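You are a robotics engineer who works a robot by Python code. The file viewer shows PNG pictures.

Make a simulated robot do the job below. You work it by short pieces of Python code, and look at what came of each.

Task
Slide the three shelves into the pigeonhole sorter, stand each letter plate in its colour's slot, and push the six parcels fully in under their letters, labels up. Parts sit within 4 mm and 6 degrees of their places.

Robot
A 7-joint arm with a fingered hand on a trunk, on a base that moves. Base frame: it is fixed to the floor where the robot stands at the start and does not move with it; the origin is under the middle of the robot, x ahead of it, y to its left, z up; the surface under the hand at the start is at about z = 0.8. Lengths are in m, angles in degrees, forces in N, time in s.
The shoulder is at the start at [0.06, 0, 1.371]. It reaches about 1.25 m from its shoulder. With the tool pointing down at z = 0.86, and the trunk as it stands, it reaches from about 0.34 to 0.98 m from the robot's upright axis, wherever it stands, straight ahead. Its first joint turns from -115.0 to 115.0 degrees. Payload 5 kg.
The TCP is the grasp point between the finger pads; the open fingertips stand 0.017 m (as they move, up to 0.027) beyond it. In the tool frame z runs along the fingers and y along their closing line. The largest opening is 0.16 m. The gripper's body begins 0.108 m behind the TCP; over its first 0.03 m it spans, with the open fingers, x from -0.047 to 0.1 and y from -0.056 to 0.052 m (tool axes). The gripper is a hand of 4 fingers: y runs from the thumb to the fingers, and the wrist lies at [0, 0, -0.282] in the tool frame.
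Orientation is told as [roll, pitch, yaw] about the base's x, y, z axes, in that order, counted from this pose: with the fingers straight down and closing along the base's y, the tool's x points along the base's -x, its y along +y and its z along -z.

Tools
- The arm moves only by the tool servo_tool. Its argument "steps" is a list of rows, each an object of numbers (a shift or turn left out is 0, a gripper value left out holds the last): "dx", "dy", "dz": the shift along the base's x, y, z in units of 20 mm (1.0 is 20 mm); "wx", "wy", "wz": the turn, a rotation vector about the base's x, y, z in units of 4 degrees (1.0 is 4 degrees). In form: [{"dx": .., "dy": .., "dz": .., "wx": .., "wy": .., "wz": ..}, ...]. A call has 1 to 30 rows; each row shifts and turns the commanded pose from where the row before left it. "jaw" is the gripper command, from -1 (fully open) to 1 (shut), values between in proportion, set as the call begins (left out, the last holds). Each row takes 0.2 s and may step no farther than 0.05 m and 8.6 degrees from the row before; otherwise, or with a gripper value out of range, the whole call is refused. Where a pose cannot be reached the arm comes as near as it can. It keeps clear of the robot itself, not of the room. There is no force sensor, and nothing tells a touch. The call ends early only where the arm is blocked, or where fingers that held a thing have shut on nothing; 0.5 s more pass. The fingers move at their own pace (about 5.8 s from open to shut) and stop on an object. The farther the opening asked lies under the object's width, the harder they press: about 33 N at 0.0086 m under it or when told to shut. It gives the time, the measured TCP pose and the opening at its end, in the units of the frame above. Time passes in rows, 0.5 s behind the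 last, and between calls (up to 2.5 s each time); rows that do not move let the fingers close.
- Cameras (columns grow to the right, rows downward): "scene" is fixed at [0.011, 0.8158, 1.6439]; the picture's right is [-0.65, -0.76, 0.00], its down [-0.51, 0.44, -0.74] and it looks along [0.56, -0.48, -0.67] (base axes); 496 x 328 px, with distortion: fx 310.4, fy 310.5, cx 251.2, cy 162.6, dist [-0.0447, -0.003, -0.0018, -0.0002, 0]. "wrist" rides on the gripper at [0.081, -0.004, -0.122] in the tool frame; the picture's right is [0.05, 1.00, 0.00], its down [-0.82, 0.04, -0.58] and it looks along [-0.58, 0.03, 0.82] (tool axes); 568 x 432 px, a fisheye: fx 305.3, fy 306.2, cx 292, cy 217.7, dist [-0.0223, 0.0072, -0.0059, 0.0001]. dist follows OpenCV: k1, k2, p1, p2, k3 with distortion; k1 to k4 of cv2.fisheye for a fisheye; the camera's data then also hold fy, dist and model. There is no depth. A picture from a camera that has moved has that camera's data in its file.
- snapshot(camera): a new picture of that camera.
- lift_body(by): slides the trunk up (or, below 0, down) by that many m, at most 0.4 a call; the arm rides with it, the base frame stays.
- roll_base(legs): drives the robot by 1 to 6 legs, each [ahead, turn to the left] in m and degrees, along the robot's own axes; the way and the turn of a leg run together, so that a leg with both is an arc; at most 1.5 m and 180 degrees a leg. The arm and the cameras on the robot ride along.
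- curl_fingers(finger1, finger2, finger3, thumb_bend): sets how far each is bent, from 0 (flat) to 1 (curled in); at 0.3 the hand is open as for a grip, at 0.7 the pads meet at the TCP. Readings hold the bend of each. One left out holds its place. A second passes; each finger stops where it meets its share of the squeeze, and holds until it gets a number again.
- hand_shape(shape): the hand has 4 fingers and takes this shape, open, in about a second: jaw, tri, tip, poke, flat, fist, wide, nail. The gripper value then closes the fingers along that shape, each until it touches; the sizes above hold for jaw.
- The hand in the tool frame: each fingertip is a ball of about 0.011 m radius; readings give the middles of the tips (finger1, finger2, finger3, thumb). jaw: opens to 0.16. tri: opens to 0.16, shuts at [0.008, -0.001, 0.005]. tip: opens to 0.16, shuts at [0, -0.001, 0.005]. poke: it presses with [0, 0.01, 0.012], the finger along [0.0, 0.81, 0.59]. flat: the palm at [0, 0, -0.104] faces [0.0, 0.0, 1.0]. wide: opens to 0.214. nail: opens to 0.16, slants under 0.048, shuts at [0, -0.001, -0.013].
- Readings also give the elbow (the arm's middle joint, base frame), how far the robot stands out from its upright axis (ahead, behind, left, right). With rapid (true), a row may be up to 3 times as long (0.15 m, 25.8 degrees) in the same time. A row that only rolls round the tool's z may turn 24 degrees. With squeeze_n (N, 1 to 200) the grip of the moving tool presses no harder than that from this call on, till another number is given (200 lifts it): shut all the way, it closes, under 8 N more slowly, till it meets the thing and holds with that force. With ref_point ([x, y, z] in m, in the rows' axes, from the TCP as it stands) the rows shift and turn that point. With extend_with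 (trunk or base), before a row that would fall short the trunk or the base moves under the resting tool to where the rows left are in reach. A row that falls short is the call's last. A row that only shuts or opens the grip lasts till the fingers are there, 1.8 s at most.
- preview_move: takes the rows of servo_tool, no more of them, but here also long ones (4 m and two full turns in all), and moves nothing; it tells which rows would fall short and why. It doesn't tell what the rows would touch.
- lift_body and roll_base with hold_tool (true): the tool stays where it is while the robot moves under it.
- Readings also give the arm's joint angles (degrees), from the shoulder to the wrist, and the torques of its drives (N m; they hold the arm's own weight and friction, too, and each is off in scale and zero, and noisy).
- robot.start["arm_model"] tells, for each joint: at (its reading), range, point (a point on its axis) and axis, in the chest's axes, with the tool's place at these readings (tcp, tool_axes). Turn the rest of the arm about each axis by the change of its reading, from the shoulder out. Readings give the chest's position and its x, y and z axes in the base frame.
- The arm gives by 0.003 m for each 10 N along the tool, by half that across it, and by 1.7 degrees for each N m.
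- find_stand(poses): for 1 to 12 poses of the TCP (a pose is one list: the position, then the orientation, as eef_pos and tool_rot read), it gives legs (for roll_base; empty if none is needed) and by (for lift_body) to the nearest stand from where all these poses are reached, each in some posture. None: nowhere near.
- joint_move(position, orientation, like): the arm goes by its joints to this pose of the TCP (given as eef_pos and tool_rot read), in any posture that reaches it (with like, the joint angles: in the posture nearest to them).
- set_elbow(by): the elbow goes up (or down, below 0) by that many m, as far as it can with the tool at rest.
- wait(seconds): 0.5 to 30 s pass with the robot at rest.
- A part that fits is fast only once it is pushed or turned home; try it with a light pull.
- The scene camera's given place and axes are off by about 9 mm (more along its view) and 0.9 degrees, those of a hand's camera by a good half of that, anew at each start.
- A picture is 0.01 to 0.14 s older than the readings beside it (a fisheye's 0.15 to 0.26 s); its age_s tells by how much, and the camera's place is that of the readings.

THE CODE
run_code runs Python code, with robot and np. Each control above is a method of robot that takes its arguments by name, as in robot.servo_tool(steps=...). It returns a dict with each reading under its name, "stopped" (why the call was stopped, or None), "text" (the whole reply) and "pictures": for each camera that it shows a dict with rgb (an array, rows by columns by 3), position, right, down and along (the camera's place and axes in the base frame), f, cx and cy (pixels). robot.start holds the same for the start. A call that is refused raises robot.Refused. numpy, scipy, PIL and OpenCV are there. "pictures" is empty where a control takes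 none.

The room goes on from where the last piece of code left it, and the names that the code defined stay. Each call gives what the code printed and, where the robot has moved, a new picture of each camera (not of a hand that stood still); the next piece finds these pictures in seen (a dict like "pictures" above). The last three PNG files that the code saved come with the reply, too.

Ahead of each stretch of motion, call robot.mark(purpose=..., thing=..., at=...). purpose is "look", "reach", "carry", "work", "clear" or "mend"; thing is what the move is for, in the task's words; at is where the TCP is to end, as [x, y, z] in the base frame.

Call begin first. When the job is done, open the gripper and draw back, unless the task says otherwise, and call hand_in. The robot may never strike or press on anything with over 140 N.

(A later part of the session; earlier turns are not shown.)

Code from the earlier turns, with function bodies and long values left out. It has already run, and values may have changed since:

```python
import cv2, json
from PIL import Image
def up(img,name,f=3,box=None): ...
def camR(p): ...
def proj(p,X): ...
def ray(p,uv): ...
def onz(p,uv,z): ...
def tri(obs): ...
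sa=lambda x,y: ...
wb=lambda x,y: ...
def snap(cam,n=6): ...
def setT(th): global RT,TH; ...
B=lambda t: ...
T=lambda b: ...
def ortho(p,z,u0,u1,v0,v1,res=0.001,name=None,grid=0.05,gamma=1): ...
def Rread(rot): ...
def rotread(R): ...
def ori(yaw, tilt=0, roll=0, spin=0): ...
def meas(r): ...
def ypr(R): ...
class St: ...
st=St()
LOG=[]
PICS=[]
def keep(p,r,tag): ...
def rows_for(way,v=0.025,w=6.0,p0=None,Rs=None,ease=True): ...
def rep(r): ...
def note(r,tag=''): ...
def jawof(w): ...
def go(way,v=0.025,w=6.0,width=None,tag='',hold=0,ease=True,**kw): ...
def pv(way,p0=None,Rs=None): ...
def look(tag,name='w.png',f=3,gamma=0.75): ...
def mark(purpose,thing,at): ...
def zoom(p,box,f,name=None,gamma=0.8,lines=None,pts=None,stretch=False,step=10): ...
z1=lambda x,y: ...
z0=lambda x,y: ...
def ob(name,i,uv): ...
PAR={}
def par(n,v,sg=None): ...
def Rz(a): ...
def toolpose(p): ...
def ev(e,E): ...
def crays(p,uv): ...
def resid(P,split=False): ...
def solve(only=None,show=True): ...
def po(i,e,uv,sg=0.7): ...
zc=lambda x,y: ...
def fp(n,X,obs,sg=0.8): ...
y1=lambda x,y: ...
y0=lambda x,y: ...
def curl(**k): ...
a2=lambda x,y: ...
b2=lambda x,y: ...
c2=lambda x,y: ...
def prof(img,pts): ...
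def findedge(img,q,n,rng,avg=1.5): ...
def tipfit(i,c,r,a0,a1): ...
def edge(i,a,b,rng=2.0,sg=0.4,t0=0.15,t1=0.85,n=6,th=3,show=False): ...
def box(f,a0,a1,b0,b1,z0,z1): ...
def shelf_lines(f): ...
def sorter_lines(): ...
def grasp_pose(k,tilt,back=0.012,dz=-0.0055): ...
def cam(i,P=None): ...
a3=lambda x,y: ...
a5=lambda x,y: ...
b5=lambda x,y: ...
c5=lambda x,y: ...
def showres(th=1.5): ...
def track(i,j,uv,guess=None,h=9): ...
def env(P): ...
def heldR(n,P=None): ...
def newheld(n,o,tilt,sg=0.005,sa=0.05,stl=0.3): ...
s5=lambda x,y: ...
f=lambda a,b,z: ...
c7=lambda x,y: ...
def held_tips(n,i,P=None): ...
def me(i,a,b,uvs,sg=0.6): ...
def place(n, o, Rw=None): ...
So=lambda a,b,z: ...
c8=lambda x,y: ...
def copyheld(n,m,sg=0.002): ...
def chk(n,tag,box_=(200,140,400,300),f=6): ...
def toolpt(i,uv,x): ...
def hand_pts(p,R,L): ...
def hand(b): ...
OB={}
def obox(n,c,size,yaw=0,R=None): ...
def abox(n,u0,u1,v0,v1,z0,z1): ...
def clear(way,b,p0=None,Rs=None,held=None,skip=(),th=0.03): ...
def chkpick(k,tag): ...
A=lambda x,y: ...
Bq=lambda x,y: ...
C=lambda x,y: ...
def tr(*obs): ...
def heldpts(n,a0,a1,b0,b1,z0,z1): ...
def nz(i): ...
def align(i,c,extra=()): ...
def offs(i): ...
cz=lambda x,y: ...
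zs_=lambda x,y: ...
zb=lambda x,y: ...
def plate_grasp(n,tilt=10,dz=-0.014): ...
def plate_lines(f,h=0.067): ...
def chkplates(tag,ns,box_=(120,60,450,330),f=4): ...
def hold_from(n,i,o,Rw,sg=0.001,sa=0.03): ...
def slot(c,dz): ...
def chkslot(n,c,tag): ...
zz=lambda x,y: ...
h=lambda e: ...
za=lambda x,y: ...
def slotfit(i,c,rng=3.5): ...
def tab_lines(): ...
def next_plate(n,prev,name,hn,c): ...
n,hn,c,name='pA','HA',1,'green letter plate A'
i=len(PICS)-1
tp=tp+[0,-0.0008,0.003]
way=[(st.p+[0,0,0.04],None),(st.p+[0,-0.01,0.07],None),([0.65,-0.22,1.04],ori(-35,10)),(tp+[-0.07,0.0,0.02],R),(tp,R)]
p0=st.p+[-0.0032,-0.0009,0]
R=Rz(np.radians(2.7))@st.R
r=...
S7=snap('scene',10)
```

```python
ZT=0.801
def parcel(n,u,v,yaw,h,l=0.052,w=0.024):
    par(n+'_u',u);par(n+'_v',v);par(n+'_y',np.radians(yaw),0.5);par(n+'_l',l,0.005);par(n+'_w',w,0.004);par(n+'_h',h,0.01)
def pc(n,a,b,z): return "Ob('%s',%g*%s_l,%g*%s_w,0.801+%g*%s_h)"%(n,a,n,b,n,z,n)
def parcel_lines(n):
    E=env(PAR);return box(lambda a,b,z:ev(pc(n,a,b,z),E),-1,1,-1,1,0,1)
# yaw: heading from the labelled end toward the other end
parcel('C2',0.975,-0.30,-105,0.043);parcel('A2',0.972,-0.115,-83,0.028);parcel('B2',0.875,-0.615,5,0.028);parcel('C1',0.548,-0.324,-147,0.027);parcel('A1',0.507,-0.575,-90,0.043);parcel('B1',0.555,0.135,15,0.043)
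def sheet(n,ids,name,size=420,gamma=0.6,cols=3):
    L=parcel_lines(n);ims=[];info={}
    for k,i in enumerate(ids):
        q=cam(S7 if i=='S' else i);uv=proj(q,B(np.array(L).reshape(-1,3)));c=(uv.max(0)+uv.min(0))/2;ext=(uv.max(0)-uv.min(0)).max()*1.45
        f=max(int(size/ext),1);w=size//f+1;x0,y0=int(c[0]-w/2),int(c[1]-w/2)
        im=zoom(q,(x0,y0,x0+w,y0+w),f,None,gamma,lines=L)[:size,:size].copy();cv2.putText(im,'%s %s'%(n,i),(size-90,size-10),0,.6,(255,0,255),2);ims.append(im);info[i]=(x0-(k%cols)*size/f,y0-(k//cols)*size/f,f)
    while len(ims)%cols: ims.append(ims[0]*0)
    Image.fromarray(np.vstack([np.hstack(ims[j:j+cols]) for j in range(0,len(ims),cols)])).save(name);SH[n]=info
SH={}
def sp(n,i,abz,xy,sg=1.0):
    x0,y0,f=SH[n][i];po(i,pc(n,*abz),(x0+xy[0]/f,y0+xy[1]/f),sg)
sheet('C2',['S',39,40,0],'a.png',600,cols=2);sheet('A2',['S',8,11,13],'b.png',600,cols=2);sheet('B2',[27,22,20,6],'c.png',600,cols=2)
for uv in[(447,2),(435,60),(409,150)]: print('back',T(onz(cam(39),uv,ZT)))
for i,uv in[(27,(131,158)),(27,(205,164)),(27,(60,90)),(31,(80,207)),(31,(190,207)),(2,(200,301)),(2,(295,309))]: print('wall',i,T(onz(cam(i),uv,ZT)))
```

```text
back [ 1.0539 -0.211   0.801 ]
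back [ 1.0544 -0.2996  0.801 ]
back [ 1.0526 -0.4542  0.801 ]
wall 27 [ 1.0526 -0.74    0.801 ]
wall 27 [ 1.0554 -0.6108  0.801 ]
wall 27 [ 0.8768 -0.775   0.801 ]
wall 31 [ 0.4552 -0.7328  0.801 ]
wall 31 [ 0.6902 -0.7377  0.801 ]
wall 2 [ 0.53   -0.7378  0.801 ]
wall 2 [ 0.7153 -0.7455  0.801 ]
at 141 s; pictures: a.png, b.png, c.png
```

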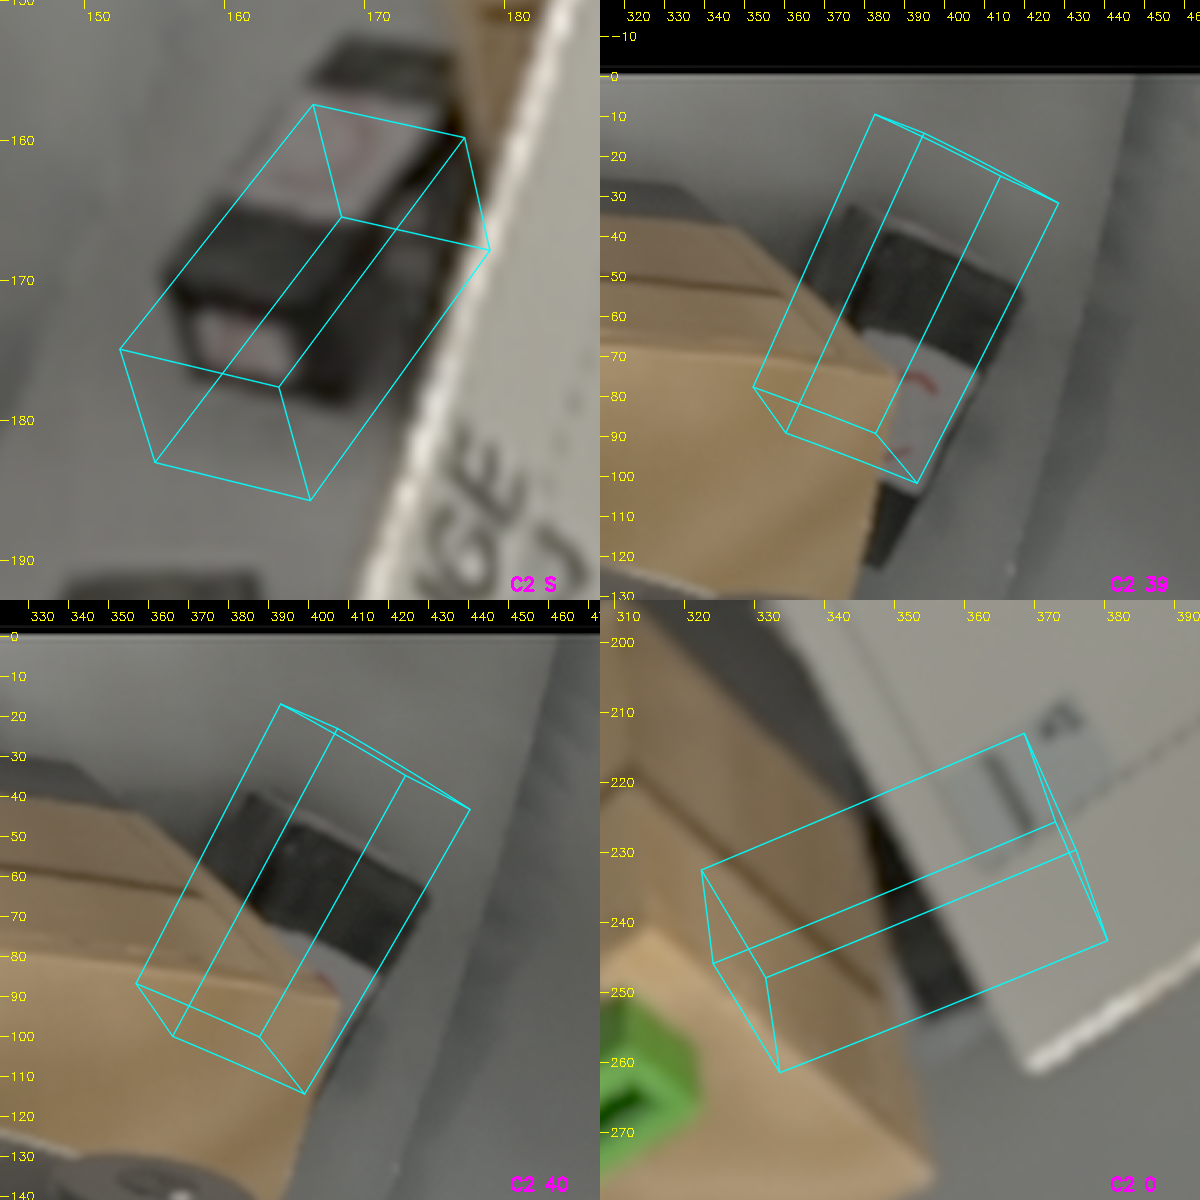

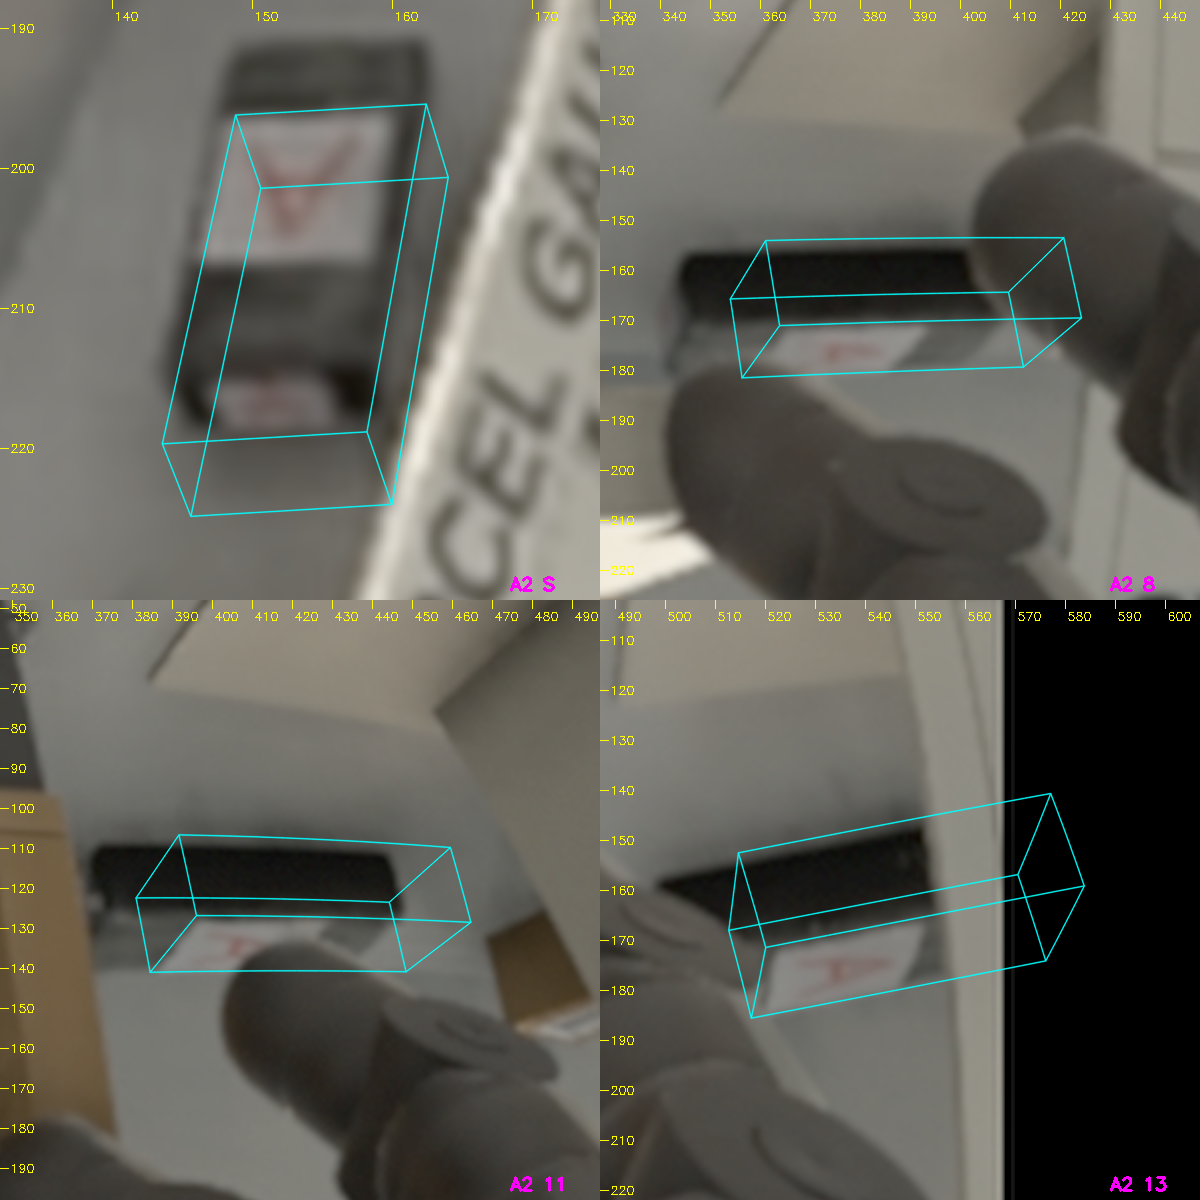

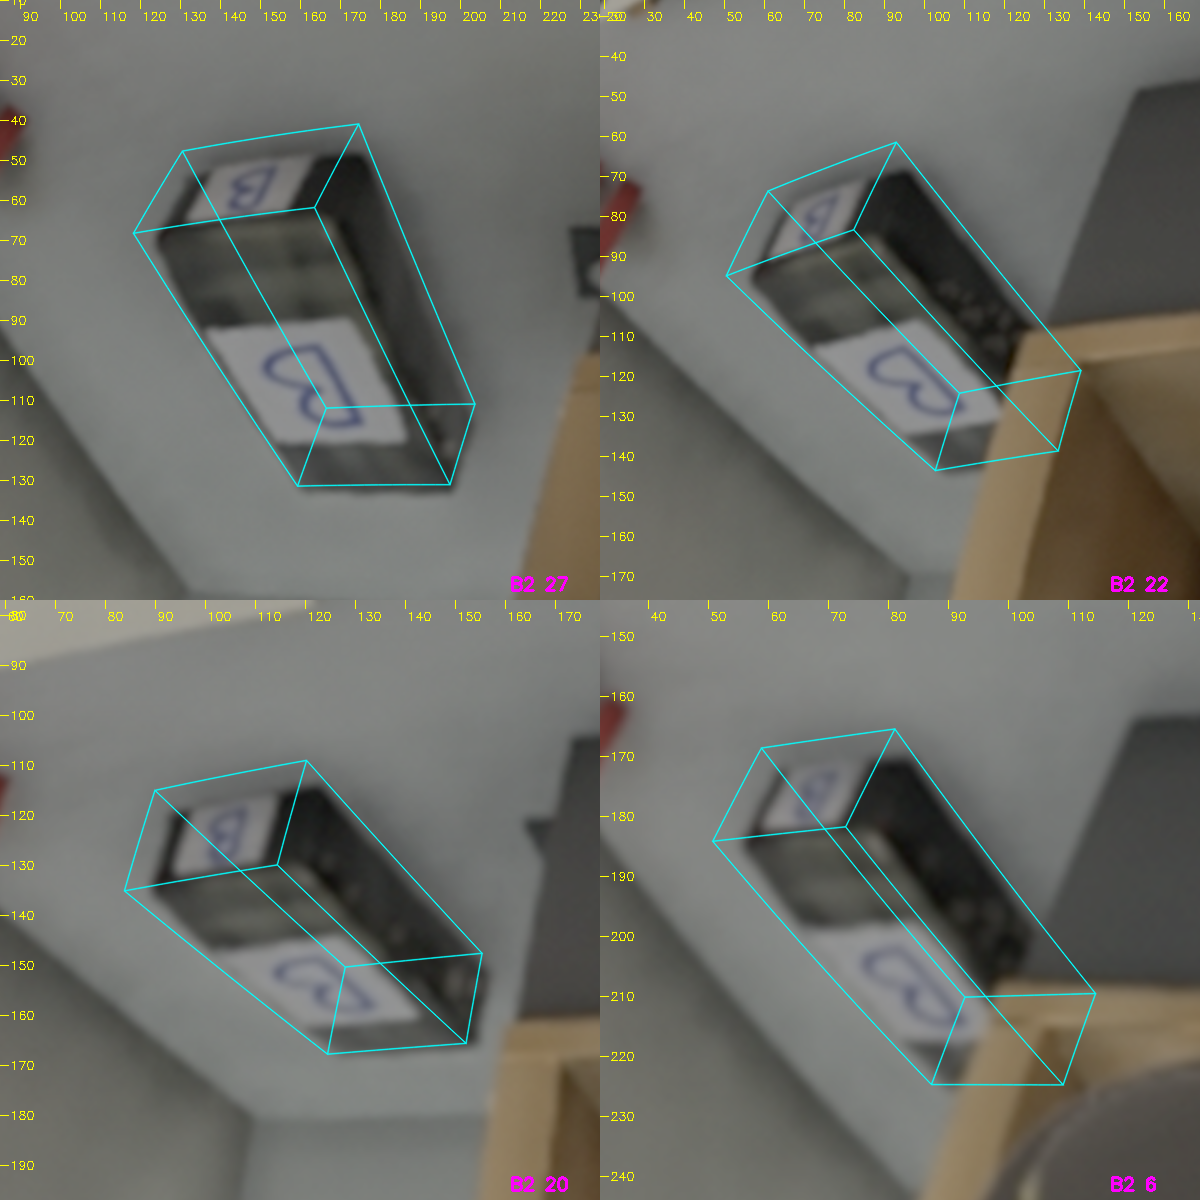

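```python
for n,i,L in [('C2','S',[((-1,1,1),(157,272)),((-1,-1,1),(313,305)),((-1,-1,0),(347,408)),((-1,1,0),(187,380)),((1,1,1),(340,36))]),('C2',39,[((-1,-1,0),(850,204)),((-1,1,1),(1026,293)),((-1,-1,1),(888,230)),((1,1,1),(882,570))]),('C2',40,[((-1,-1,0),(248,790)),((-1,1,1),(434,898))]),
('A2','S',[((-1,1,1),(160,376)),((-1,-1,1),(362,368)),((1,1,1),(230,42)),((1,-1,1),(425,40)),((-1,1,0),(187,432)),((-1,-1,0),(385,425))]),('A2',8,[((1,-1,0),(683,253)),((1,-1,1),(683,326))]),('A2',11,[((1,-1,0),(92,845)),((-1,-1,0),(387,855)),((-1,-1,1),(408,915)),((1,-1,1),(98,912))]),
('B2',27,[((-1,1,0),(364,154)),((-1,-1,0),(200,168)),((-1,-1,1),(153,240)),((-1,1,1),(337,215)),((1,-1,1),(298,492)),((1,1,1),(456,494))]),('B2',22,[((-1,1,0),(906,169)),((-1,-1,1),(749,278)),((-1,1,1),(872,232))]),('B2',20,[((-1,1,0),(318,786)),((-1,-1,1),(150,890)),((1,1,1),(480,1045)),((1,-1,1),(325,1052))])]:
    for abz,xy in L: sp(n,i,abz,xy,0.6 if i=='S' else 1.2)
solve(lambda k:k[:3] in('C2_','A2_','B2_'))
sheet('C1',['S',1,2,39],'a.png',600,cols=2);sheet('A1',['S',23,30,32],'b.png',600,cols=2);sheet('B1',['S',28,37,29],'c.png',600,cols=2)
```

```text
rms 0.65 C2_u 0.9723±1.0; C2_v -0.3327±1.2; C2_y -1.8241±16.2; C2_l 0.0531±1.0; C2_w 0.0247±0.7; C2_h 0.0404±2.0; A2_u 0.9807±0.8; A2_v -0.1396±0.7; A2_y -1.4430±13.3; A2_l 0.0540±0.7; A2_w 0.0240±0.8; A2_h 0.0242±0.9; B2_u 0.8845±1.3; B2_v -0.6165±0.9; B2_y 0.0547±11.5; B2_l 0.0534±0.9; B2_w 0.0238±0.5; B2_h 0.0231±1.0
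at 141 s; pictures: a.png, b.png, c.png
```

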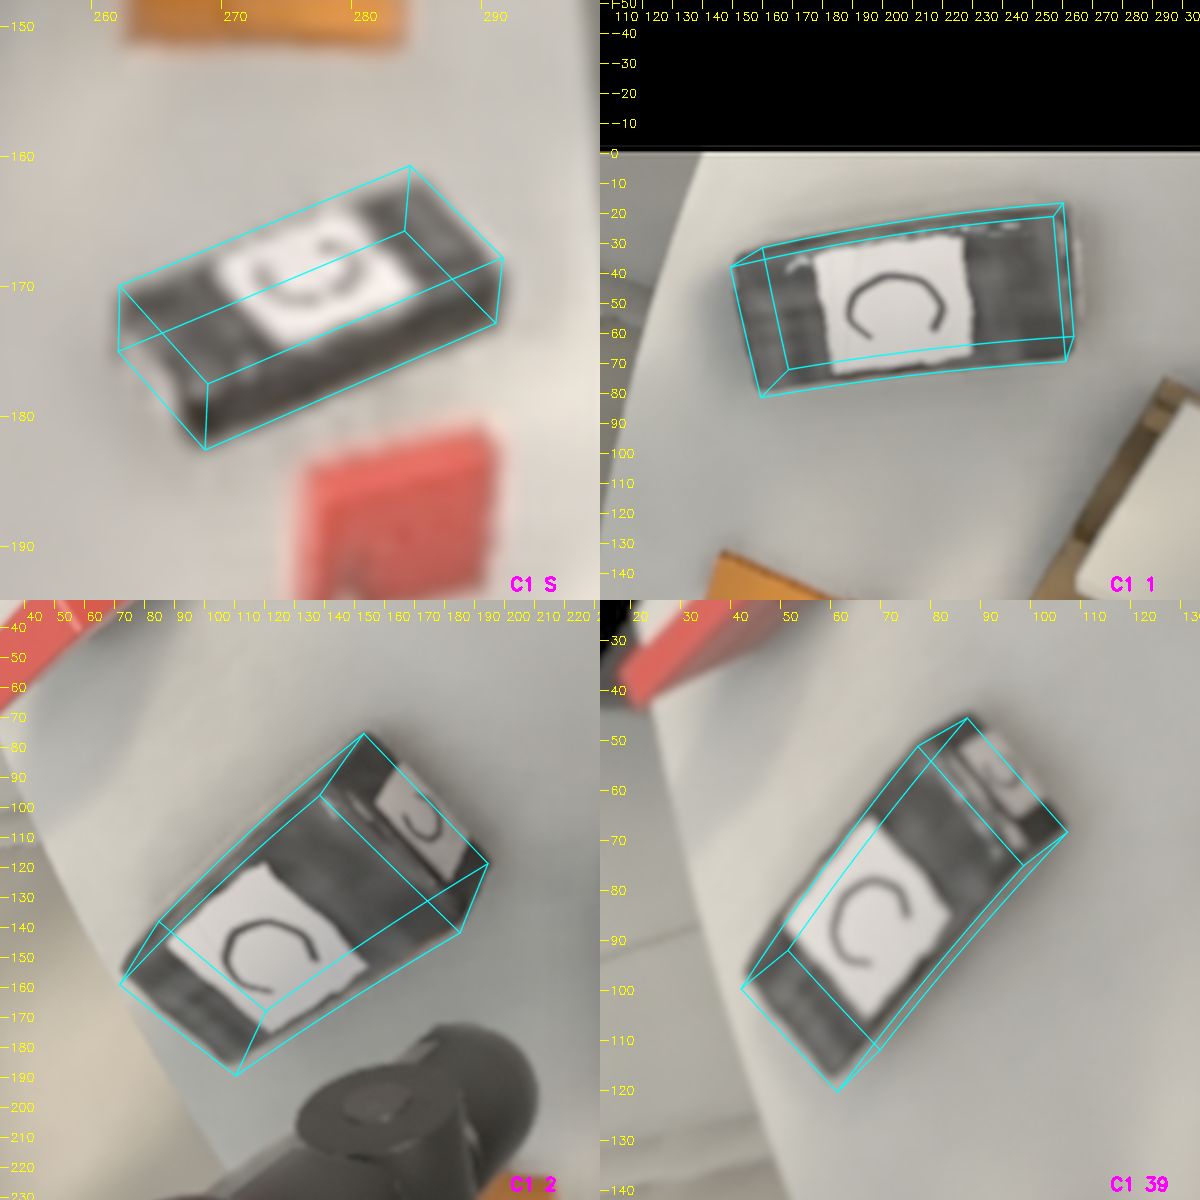

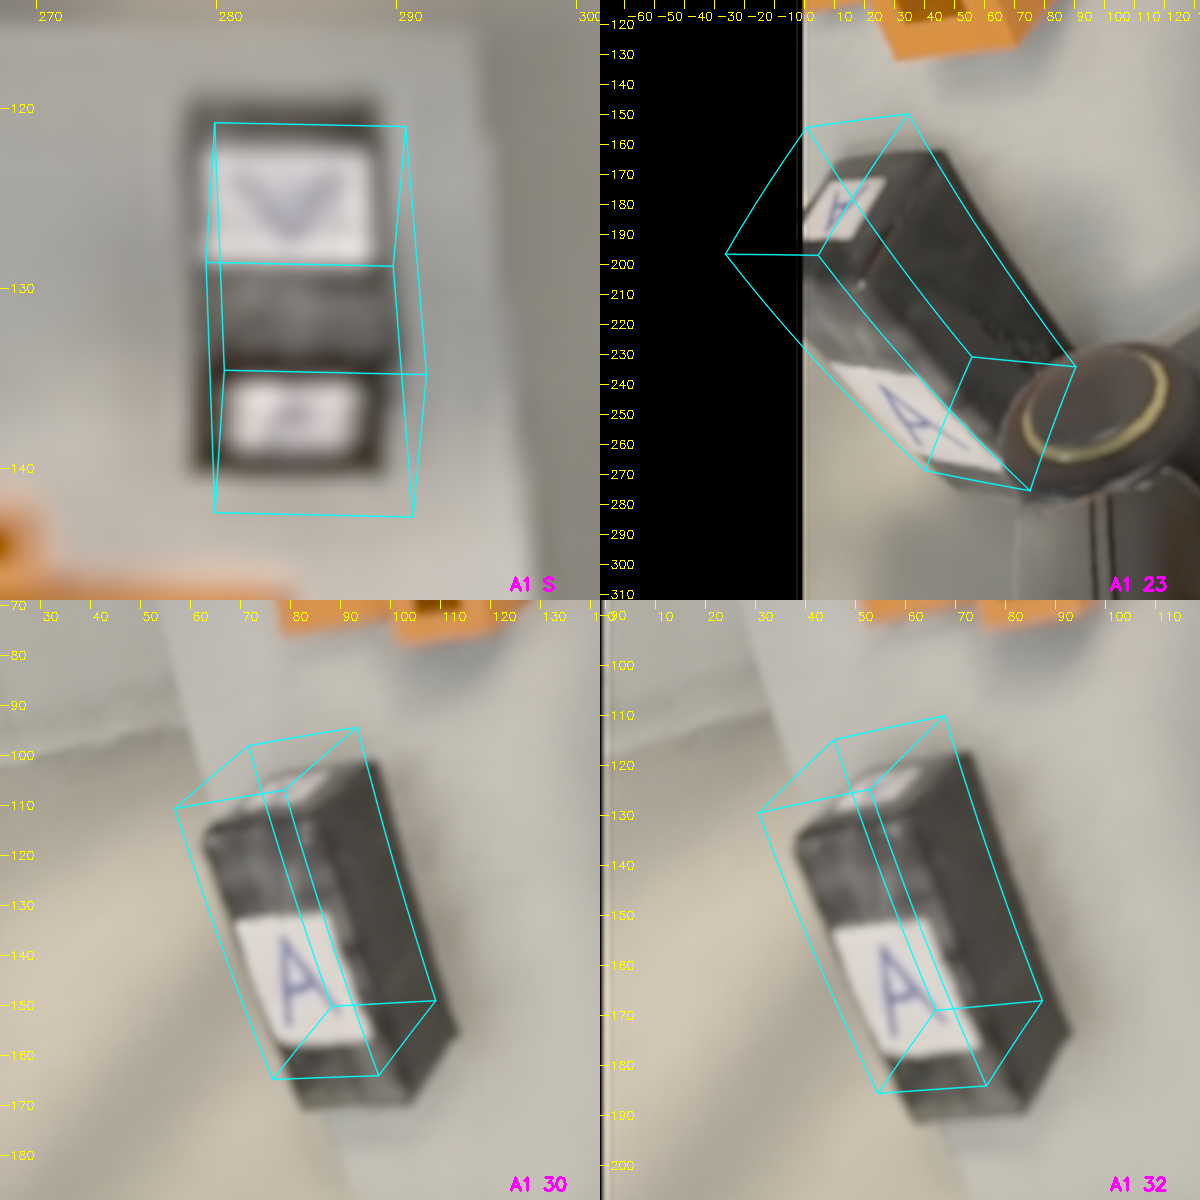

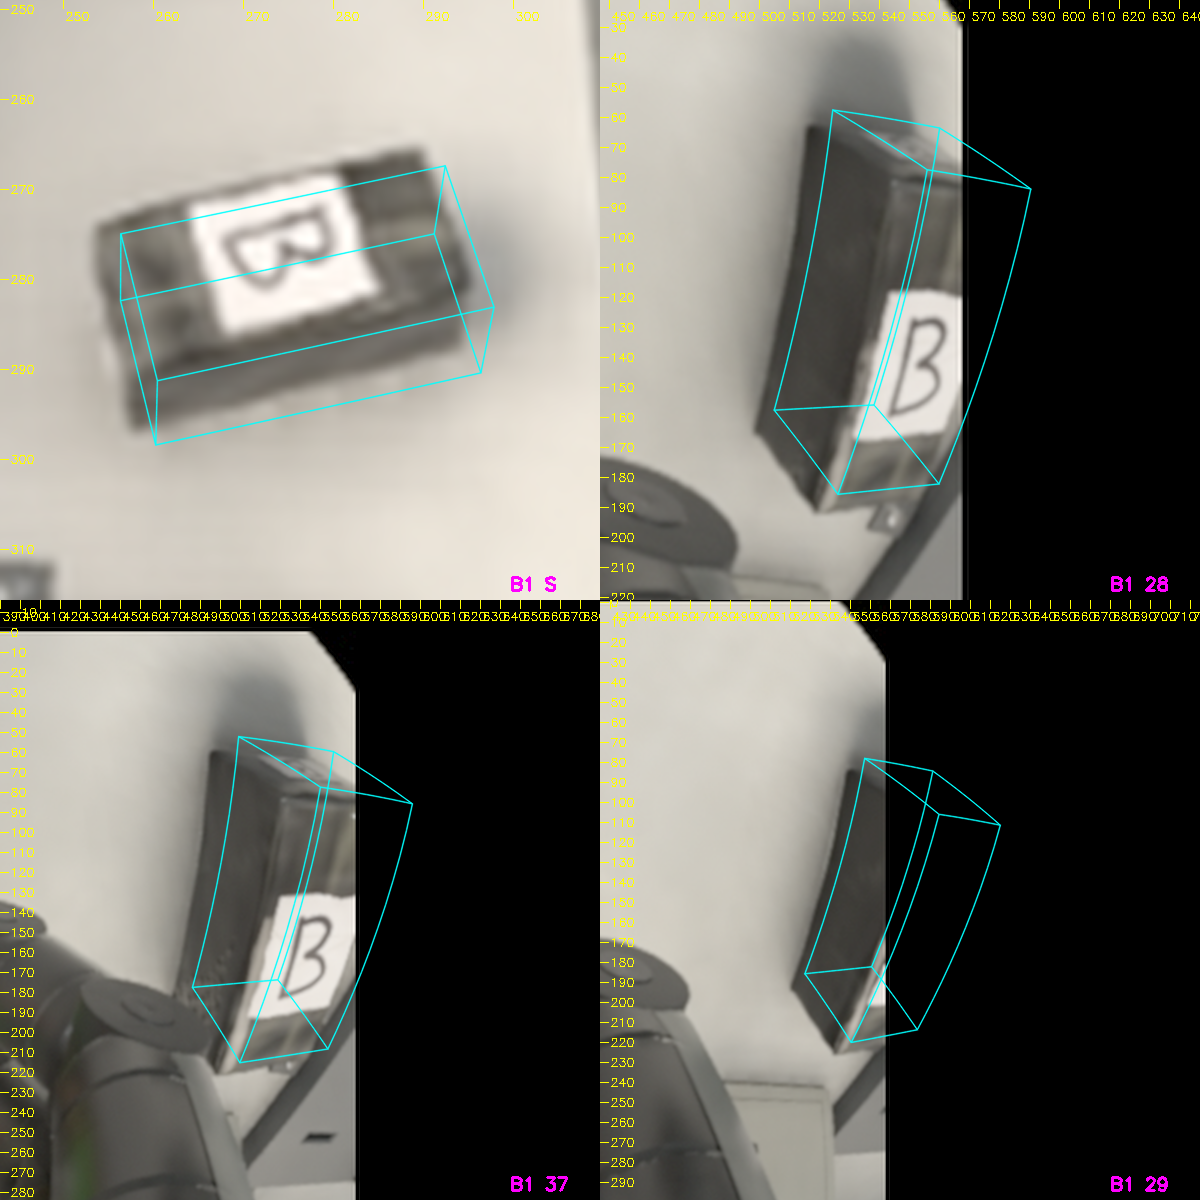

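```python
for n,i,L in [('C1',2,[((-1,-1,0),(366,732)),((-1,1,0),(491,864)),((1,-1,1),(119,973)),((1,1,1),(229,1067)),((-1,1,1),(462,925))]),('C1',39,[((-1,-1,0),(970,711)),((-1,1,0),(1069,829)),((1,1,1),(836,1082)),((1,-1,1),(741,982))]),('C1',1,[((1,-1,1),(733,257)),((1,1,1),(758,395)),((-1,1,1),(1075,357)),((-1,-1,0),(1068,203))]),('C1','S',[((-1,-1,0),(198,447)),((-1,1,1),(113,288)),((1,1,1),(408,172))]),
('A1','S',[((1,1,1),(183,98)),((1,-1,1),(380,100)),((-1,1,0),(191,476)),((-1,-1,0),(387,476))]),('A1',23,[((-1,1,0),(944,149)),((-1,-1,0),(833,163)),((-1,1,1),(863,283))]),('A1',30,[((-1,1,0),(379,758)),((1,1,0),(462,1030)),((1,1,1),(411,1106)),((1,-1,1),(301,1110)),((-1,-1,1),(198,832))]),('A1',32,[((-1,1,0),(971,750)),((1,1,0),(1074,1032)),((1,1,1),(1024,1116)),((1,-1,1),(914,1125)),((-1,-1,1),(790,838))]),
('B1','S',[((1,-1,1),(91,222)),((-1,-1,1),(425,146)),((1,1,0),(131,434)),((-1,1,0),(460,348))]),('B1',28,[((-1,-1,0),(808,125)),((1,-1,0),(754,430)),((1,-1,1),(818,514)),((-1,-1,1),(893,180))]),('B1',37,[((-1,-1,0),(211,750)),((1,-1,1),(218,1076)),((-1,-1,1),(282,798))]),('B1',29,[((1,-1,0),(791,987)),((1,-1,1),(836,1054))])]:
    for abz,xy in L: sp(n,i,abz,xy,0.6 if i=='S' else 1.2)
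solve(lambda k:k[:3] in('C1_','A1_','B1_'))
zoom(PICS[0],(200,290,568,432),4,'a.png',0.6)
zoom(S7,(0,0,200,260),5,'s.png',0.8)
im=[zoom(PICS[i],(0,130,200,400),3,None,0.6,stretch=True,step=20) for i in(8,20,27)];Image.fromarray(np.hstack(im)).save('b.png')
```

```text
rms 0.65 C1_u 0.5480±0.5; C1_v -0.3228±0.6; C1_y -2.5847±6.6; C1_l 0.0527±0.5; C1_w 0.0240±0.4; C1_h 0.0250±1.0; A1_u 0.5129±0.8; A1_v -0.5885±0.7; A1_y -1.5555±10.3; A1_l 0.0531±0.6; A1_w 0.0246±0.6; A1_h 0.0406±0.8; B1_u 0.5623±0.4; B1_v 0.1292±0.7; B1_y 0.3093±8.2; B1_l 0.0534±0.4; B1_w 0.0245±0.7; B1_h 0.0410±0.7
at 141 s; pictures: a.png, s.png, b.png
```

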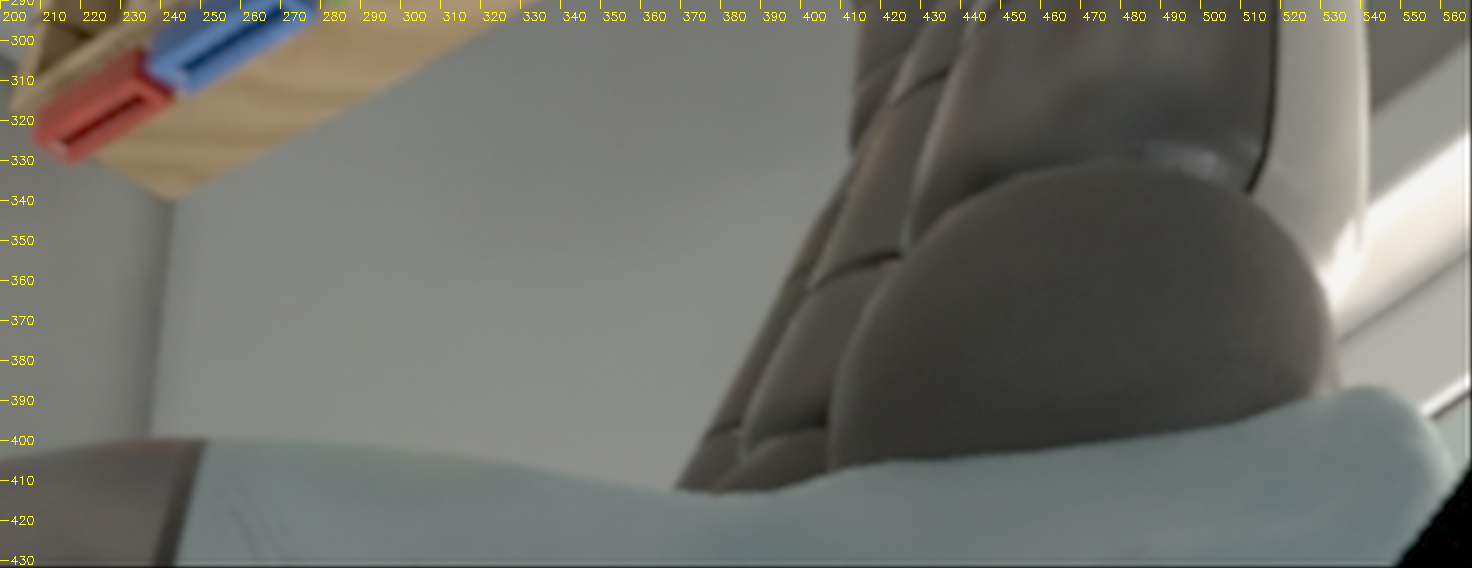

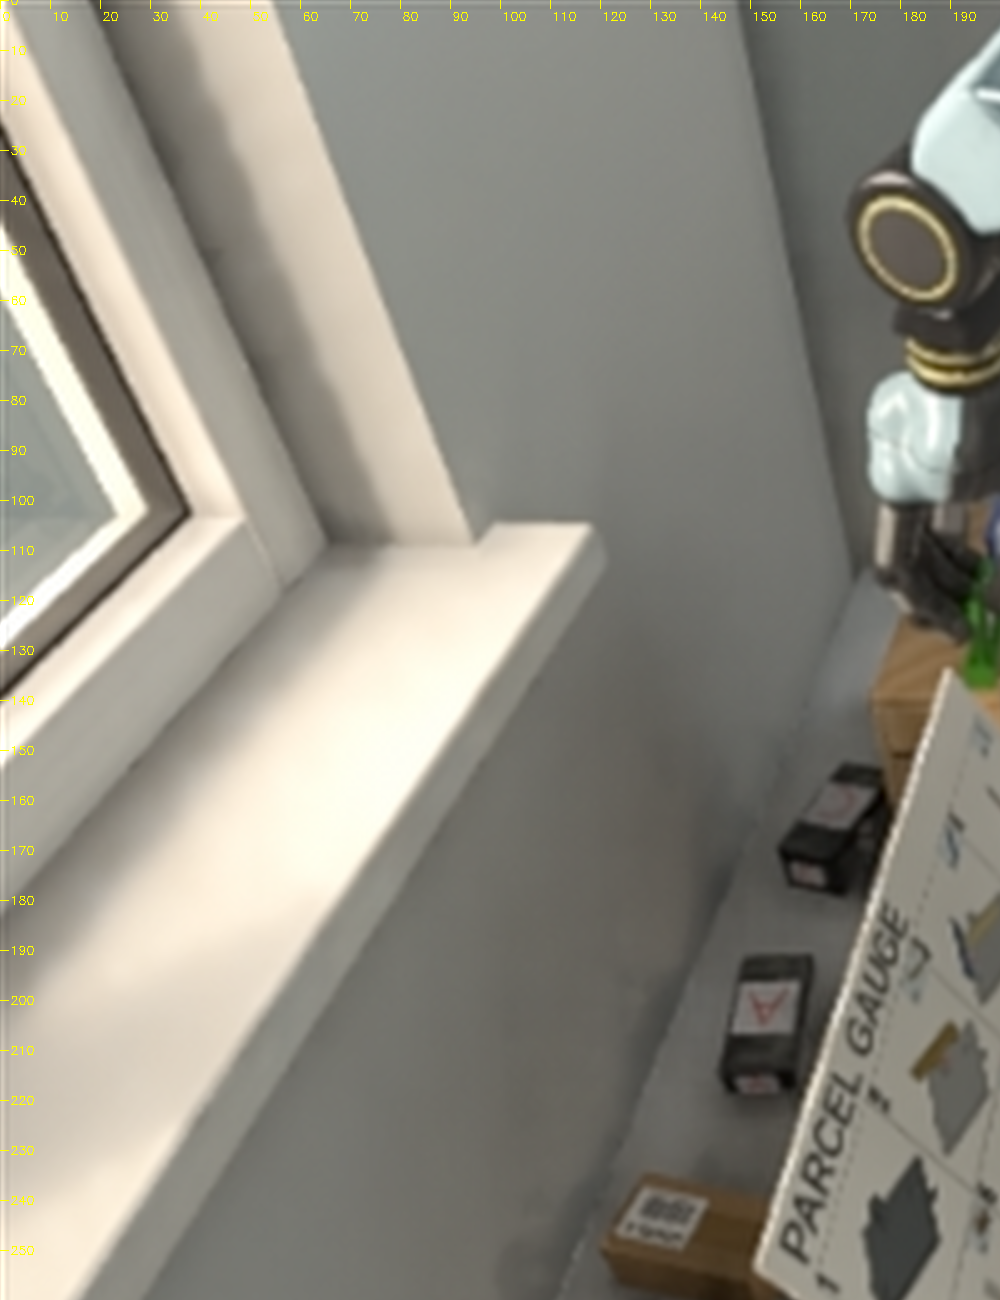

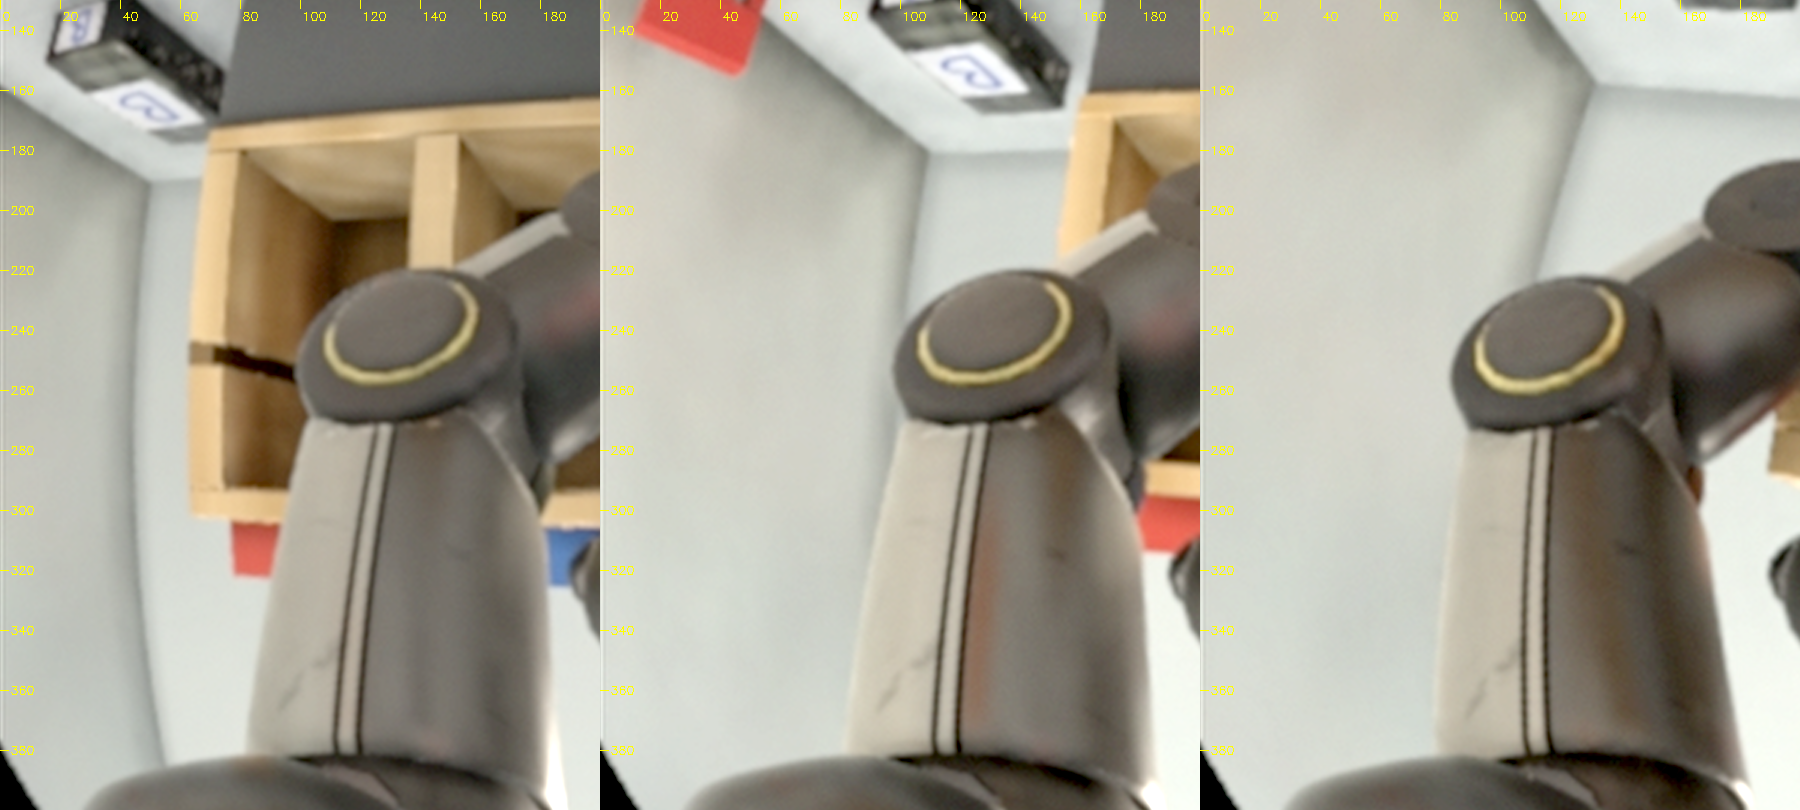

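```python
par('wu',1.06);par('wv',-0.75)
a,b='np.array([wu,wv,0.8])','np.array([wu,wv,1.5])'
me('S',a,b,[(147.5,2),(159,57),(170,112)],0.5);me(0,a,b,[(242.5,345),(238,395)]);me(8,a,b,[(49,200),(45,290),(54.5,375)]);me(20,a,b,[(109,185),(102,240)]);me(27,a,b,[(129.5,163),(113.5,220)])
solve(lambda k:k in('wu','wv'))
def onu(i,uv,u):
    q=cam(i);o=T(q['position']);d=T(ray(q,uv));return o+d*(u-o[0])/d[0]
def oz(i,uv,z): return T(onz(cam(i),uv,z))
X=onu('S',(98.6,104.4),PAR['wu']);print('sill at wall',X,oz('S',(118,104.6),X[2]),oz('S',(16,259),X[2]),oz('S',(95,109),X[2]));print('sill low',onu('S',(121.5,112),oz('S',(118,104.6),X[2])[0]))
print('brown',[oz('S',uv,z) for uv,z in[((122.5,256.5),ZT),((120,248),.84),((129,234.5),.84),((150,261),ZT)]])
print('prop',oz(11,(384,68),ZT),oz(11,(455,76),ZT),oz(8,(352,127),ZT),oz('S',(160.5,306),ZT))
print('red2',tr((27,(21,51)),(20,(12,143)),(25,(65,161))),tr((27,(60,86)),(20,(46,155)),(25,(98,189))),oz(27,(91,40),ZT),oz(27,(54,11),ZT))
print('red1',tr(('S',sa(806,404)),(2,wb(50,252))),tr(('S',sa(743,420)),(2,wb(322,20))),oz('S',sa(752,468),ZT),oz('S',sa(805,452),ZT))
print('orange',oz(30,(78,75),ZT),oz(30,(76,59),ZT),oz(30,(101,78),.829),oz(30,(119,56),.829))
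zoom(S7,(245,255,305,305),14,'s.png')
zoom(S7,(300,80,496,328),4,'a.png',0.6);
```

```text
rms 0.65 wu 1.0738±1.8; wv -0.7504±1.6
sill at wall [ 1.0738 -0.1897  1.1856] [ 1.0163 -0.1898  1.1856] [1.013  0.3023 1.1856] [ 1.0739 -0.1653  1.1856]
sill low [ 1.0163 -0.1954  1.1574]
brown [array([1.026 , 0.0618, 0.801 ]), array([1.0239, 0.0565, 0.84  ]), array([1.0127, 0.0071, 0.84  ]), array([0.9361, 0.0723, 0.801 ])]
prop [ 0.8755 -0.2152  0.801 ] [ 0.8685 -0.1292  0.801 ] [ 0.8733 -0.2136  0.801 ] [0.8689 0.2061 0.801 ]
[ 0.7556 -0.6978  0.8659] 2.2
[ 0.8108 -0.6883  0.8583] 1.0
red2 [ 0.7556 -0.6978  0.8659] [ 0.8108 -0.6883  0.8583] [ 0.8082 -0.6847  0.801 ] [ 0.7619 -0.7113  0.801 ]
[ 0.4998 -0.2377  0.8518] 0.7
[ 0.5642 -0.2174  0.8369] 17.6
red1 [ 0.4998 -0.2377  0.8518] [ 0.5642 -0.2174  0.8369] [ 0.546  -0.2056  0.801 ] [ 0.4971 -0.227   0.801 ]
orange [ 0.5093 -0.4857  0.801 ] [ 0.5124 -0.4588  0.801 ] [ 0.5734 -0.4892  0.829 ] [ 0.6101 -0.4618  0.829 ]
at 141 s; pictures: s.png, a.png
```

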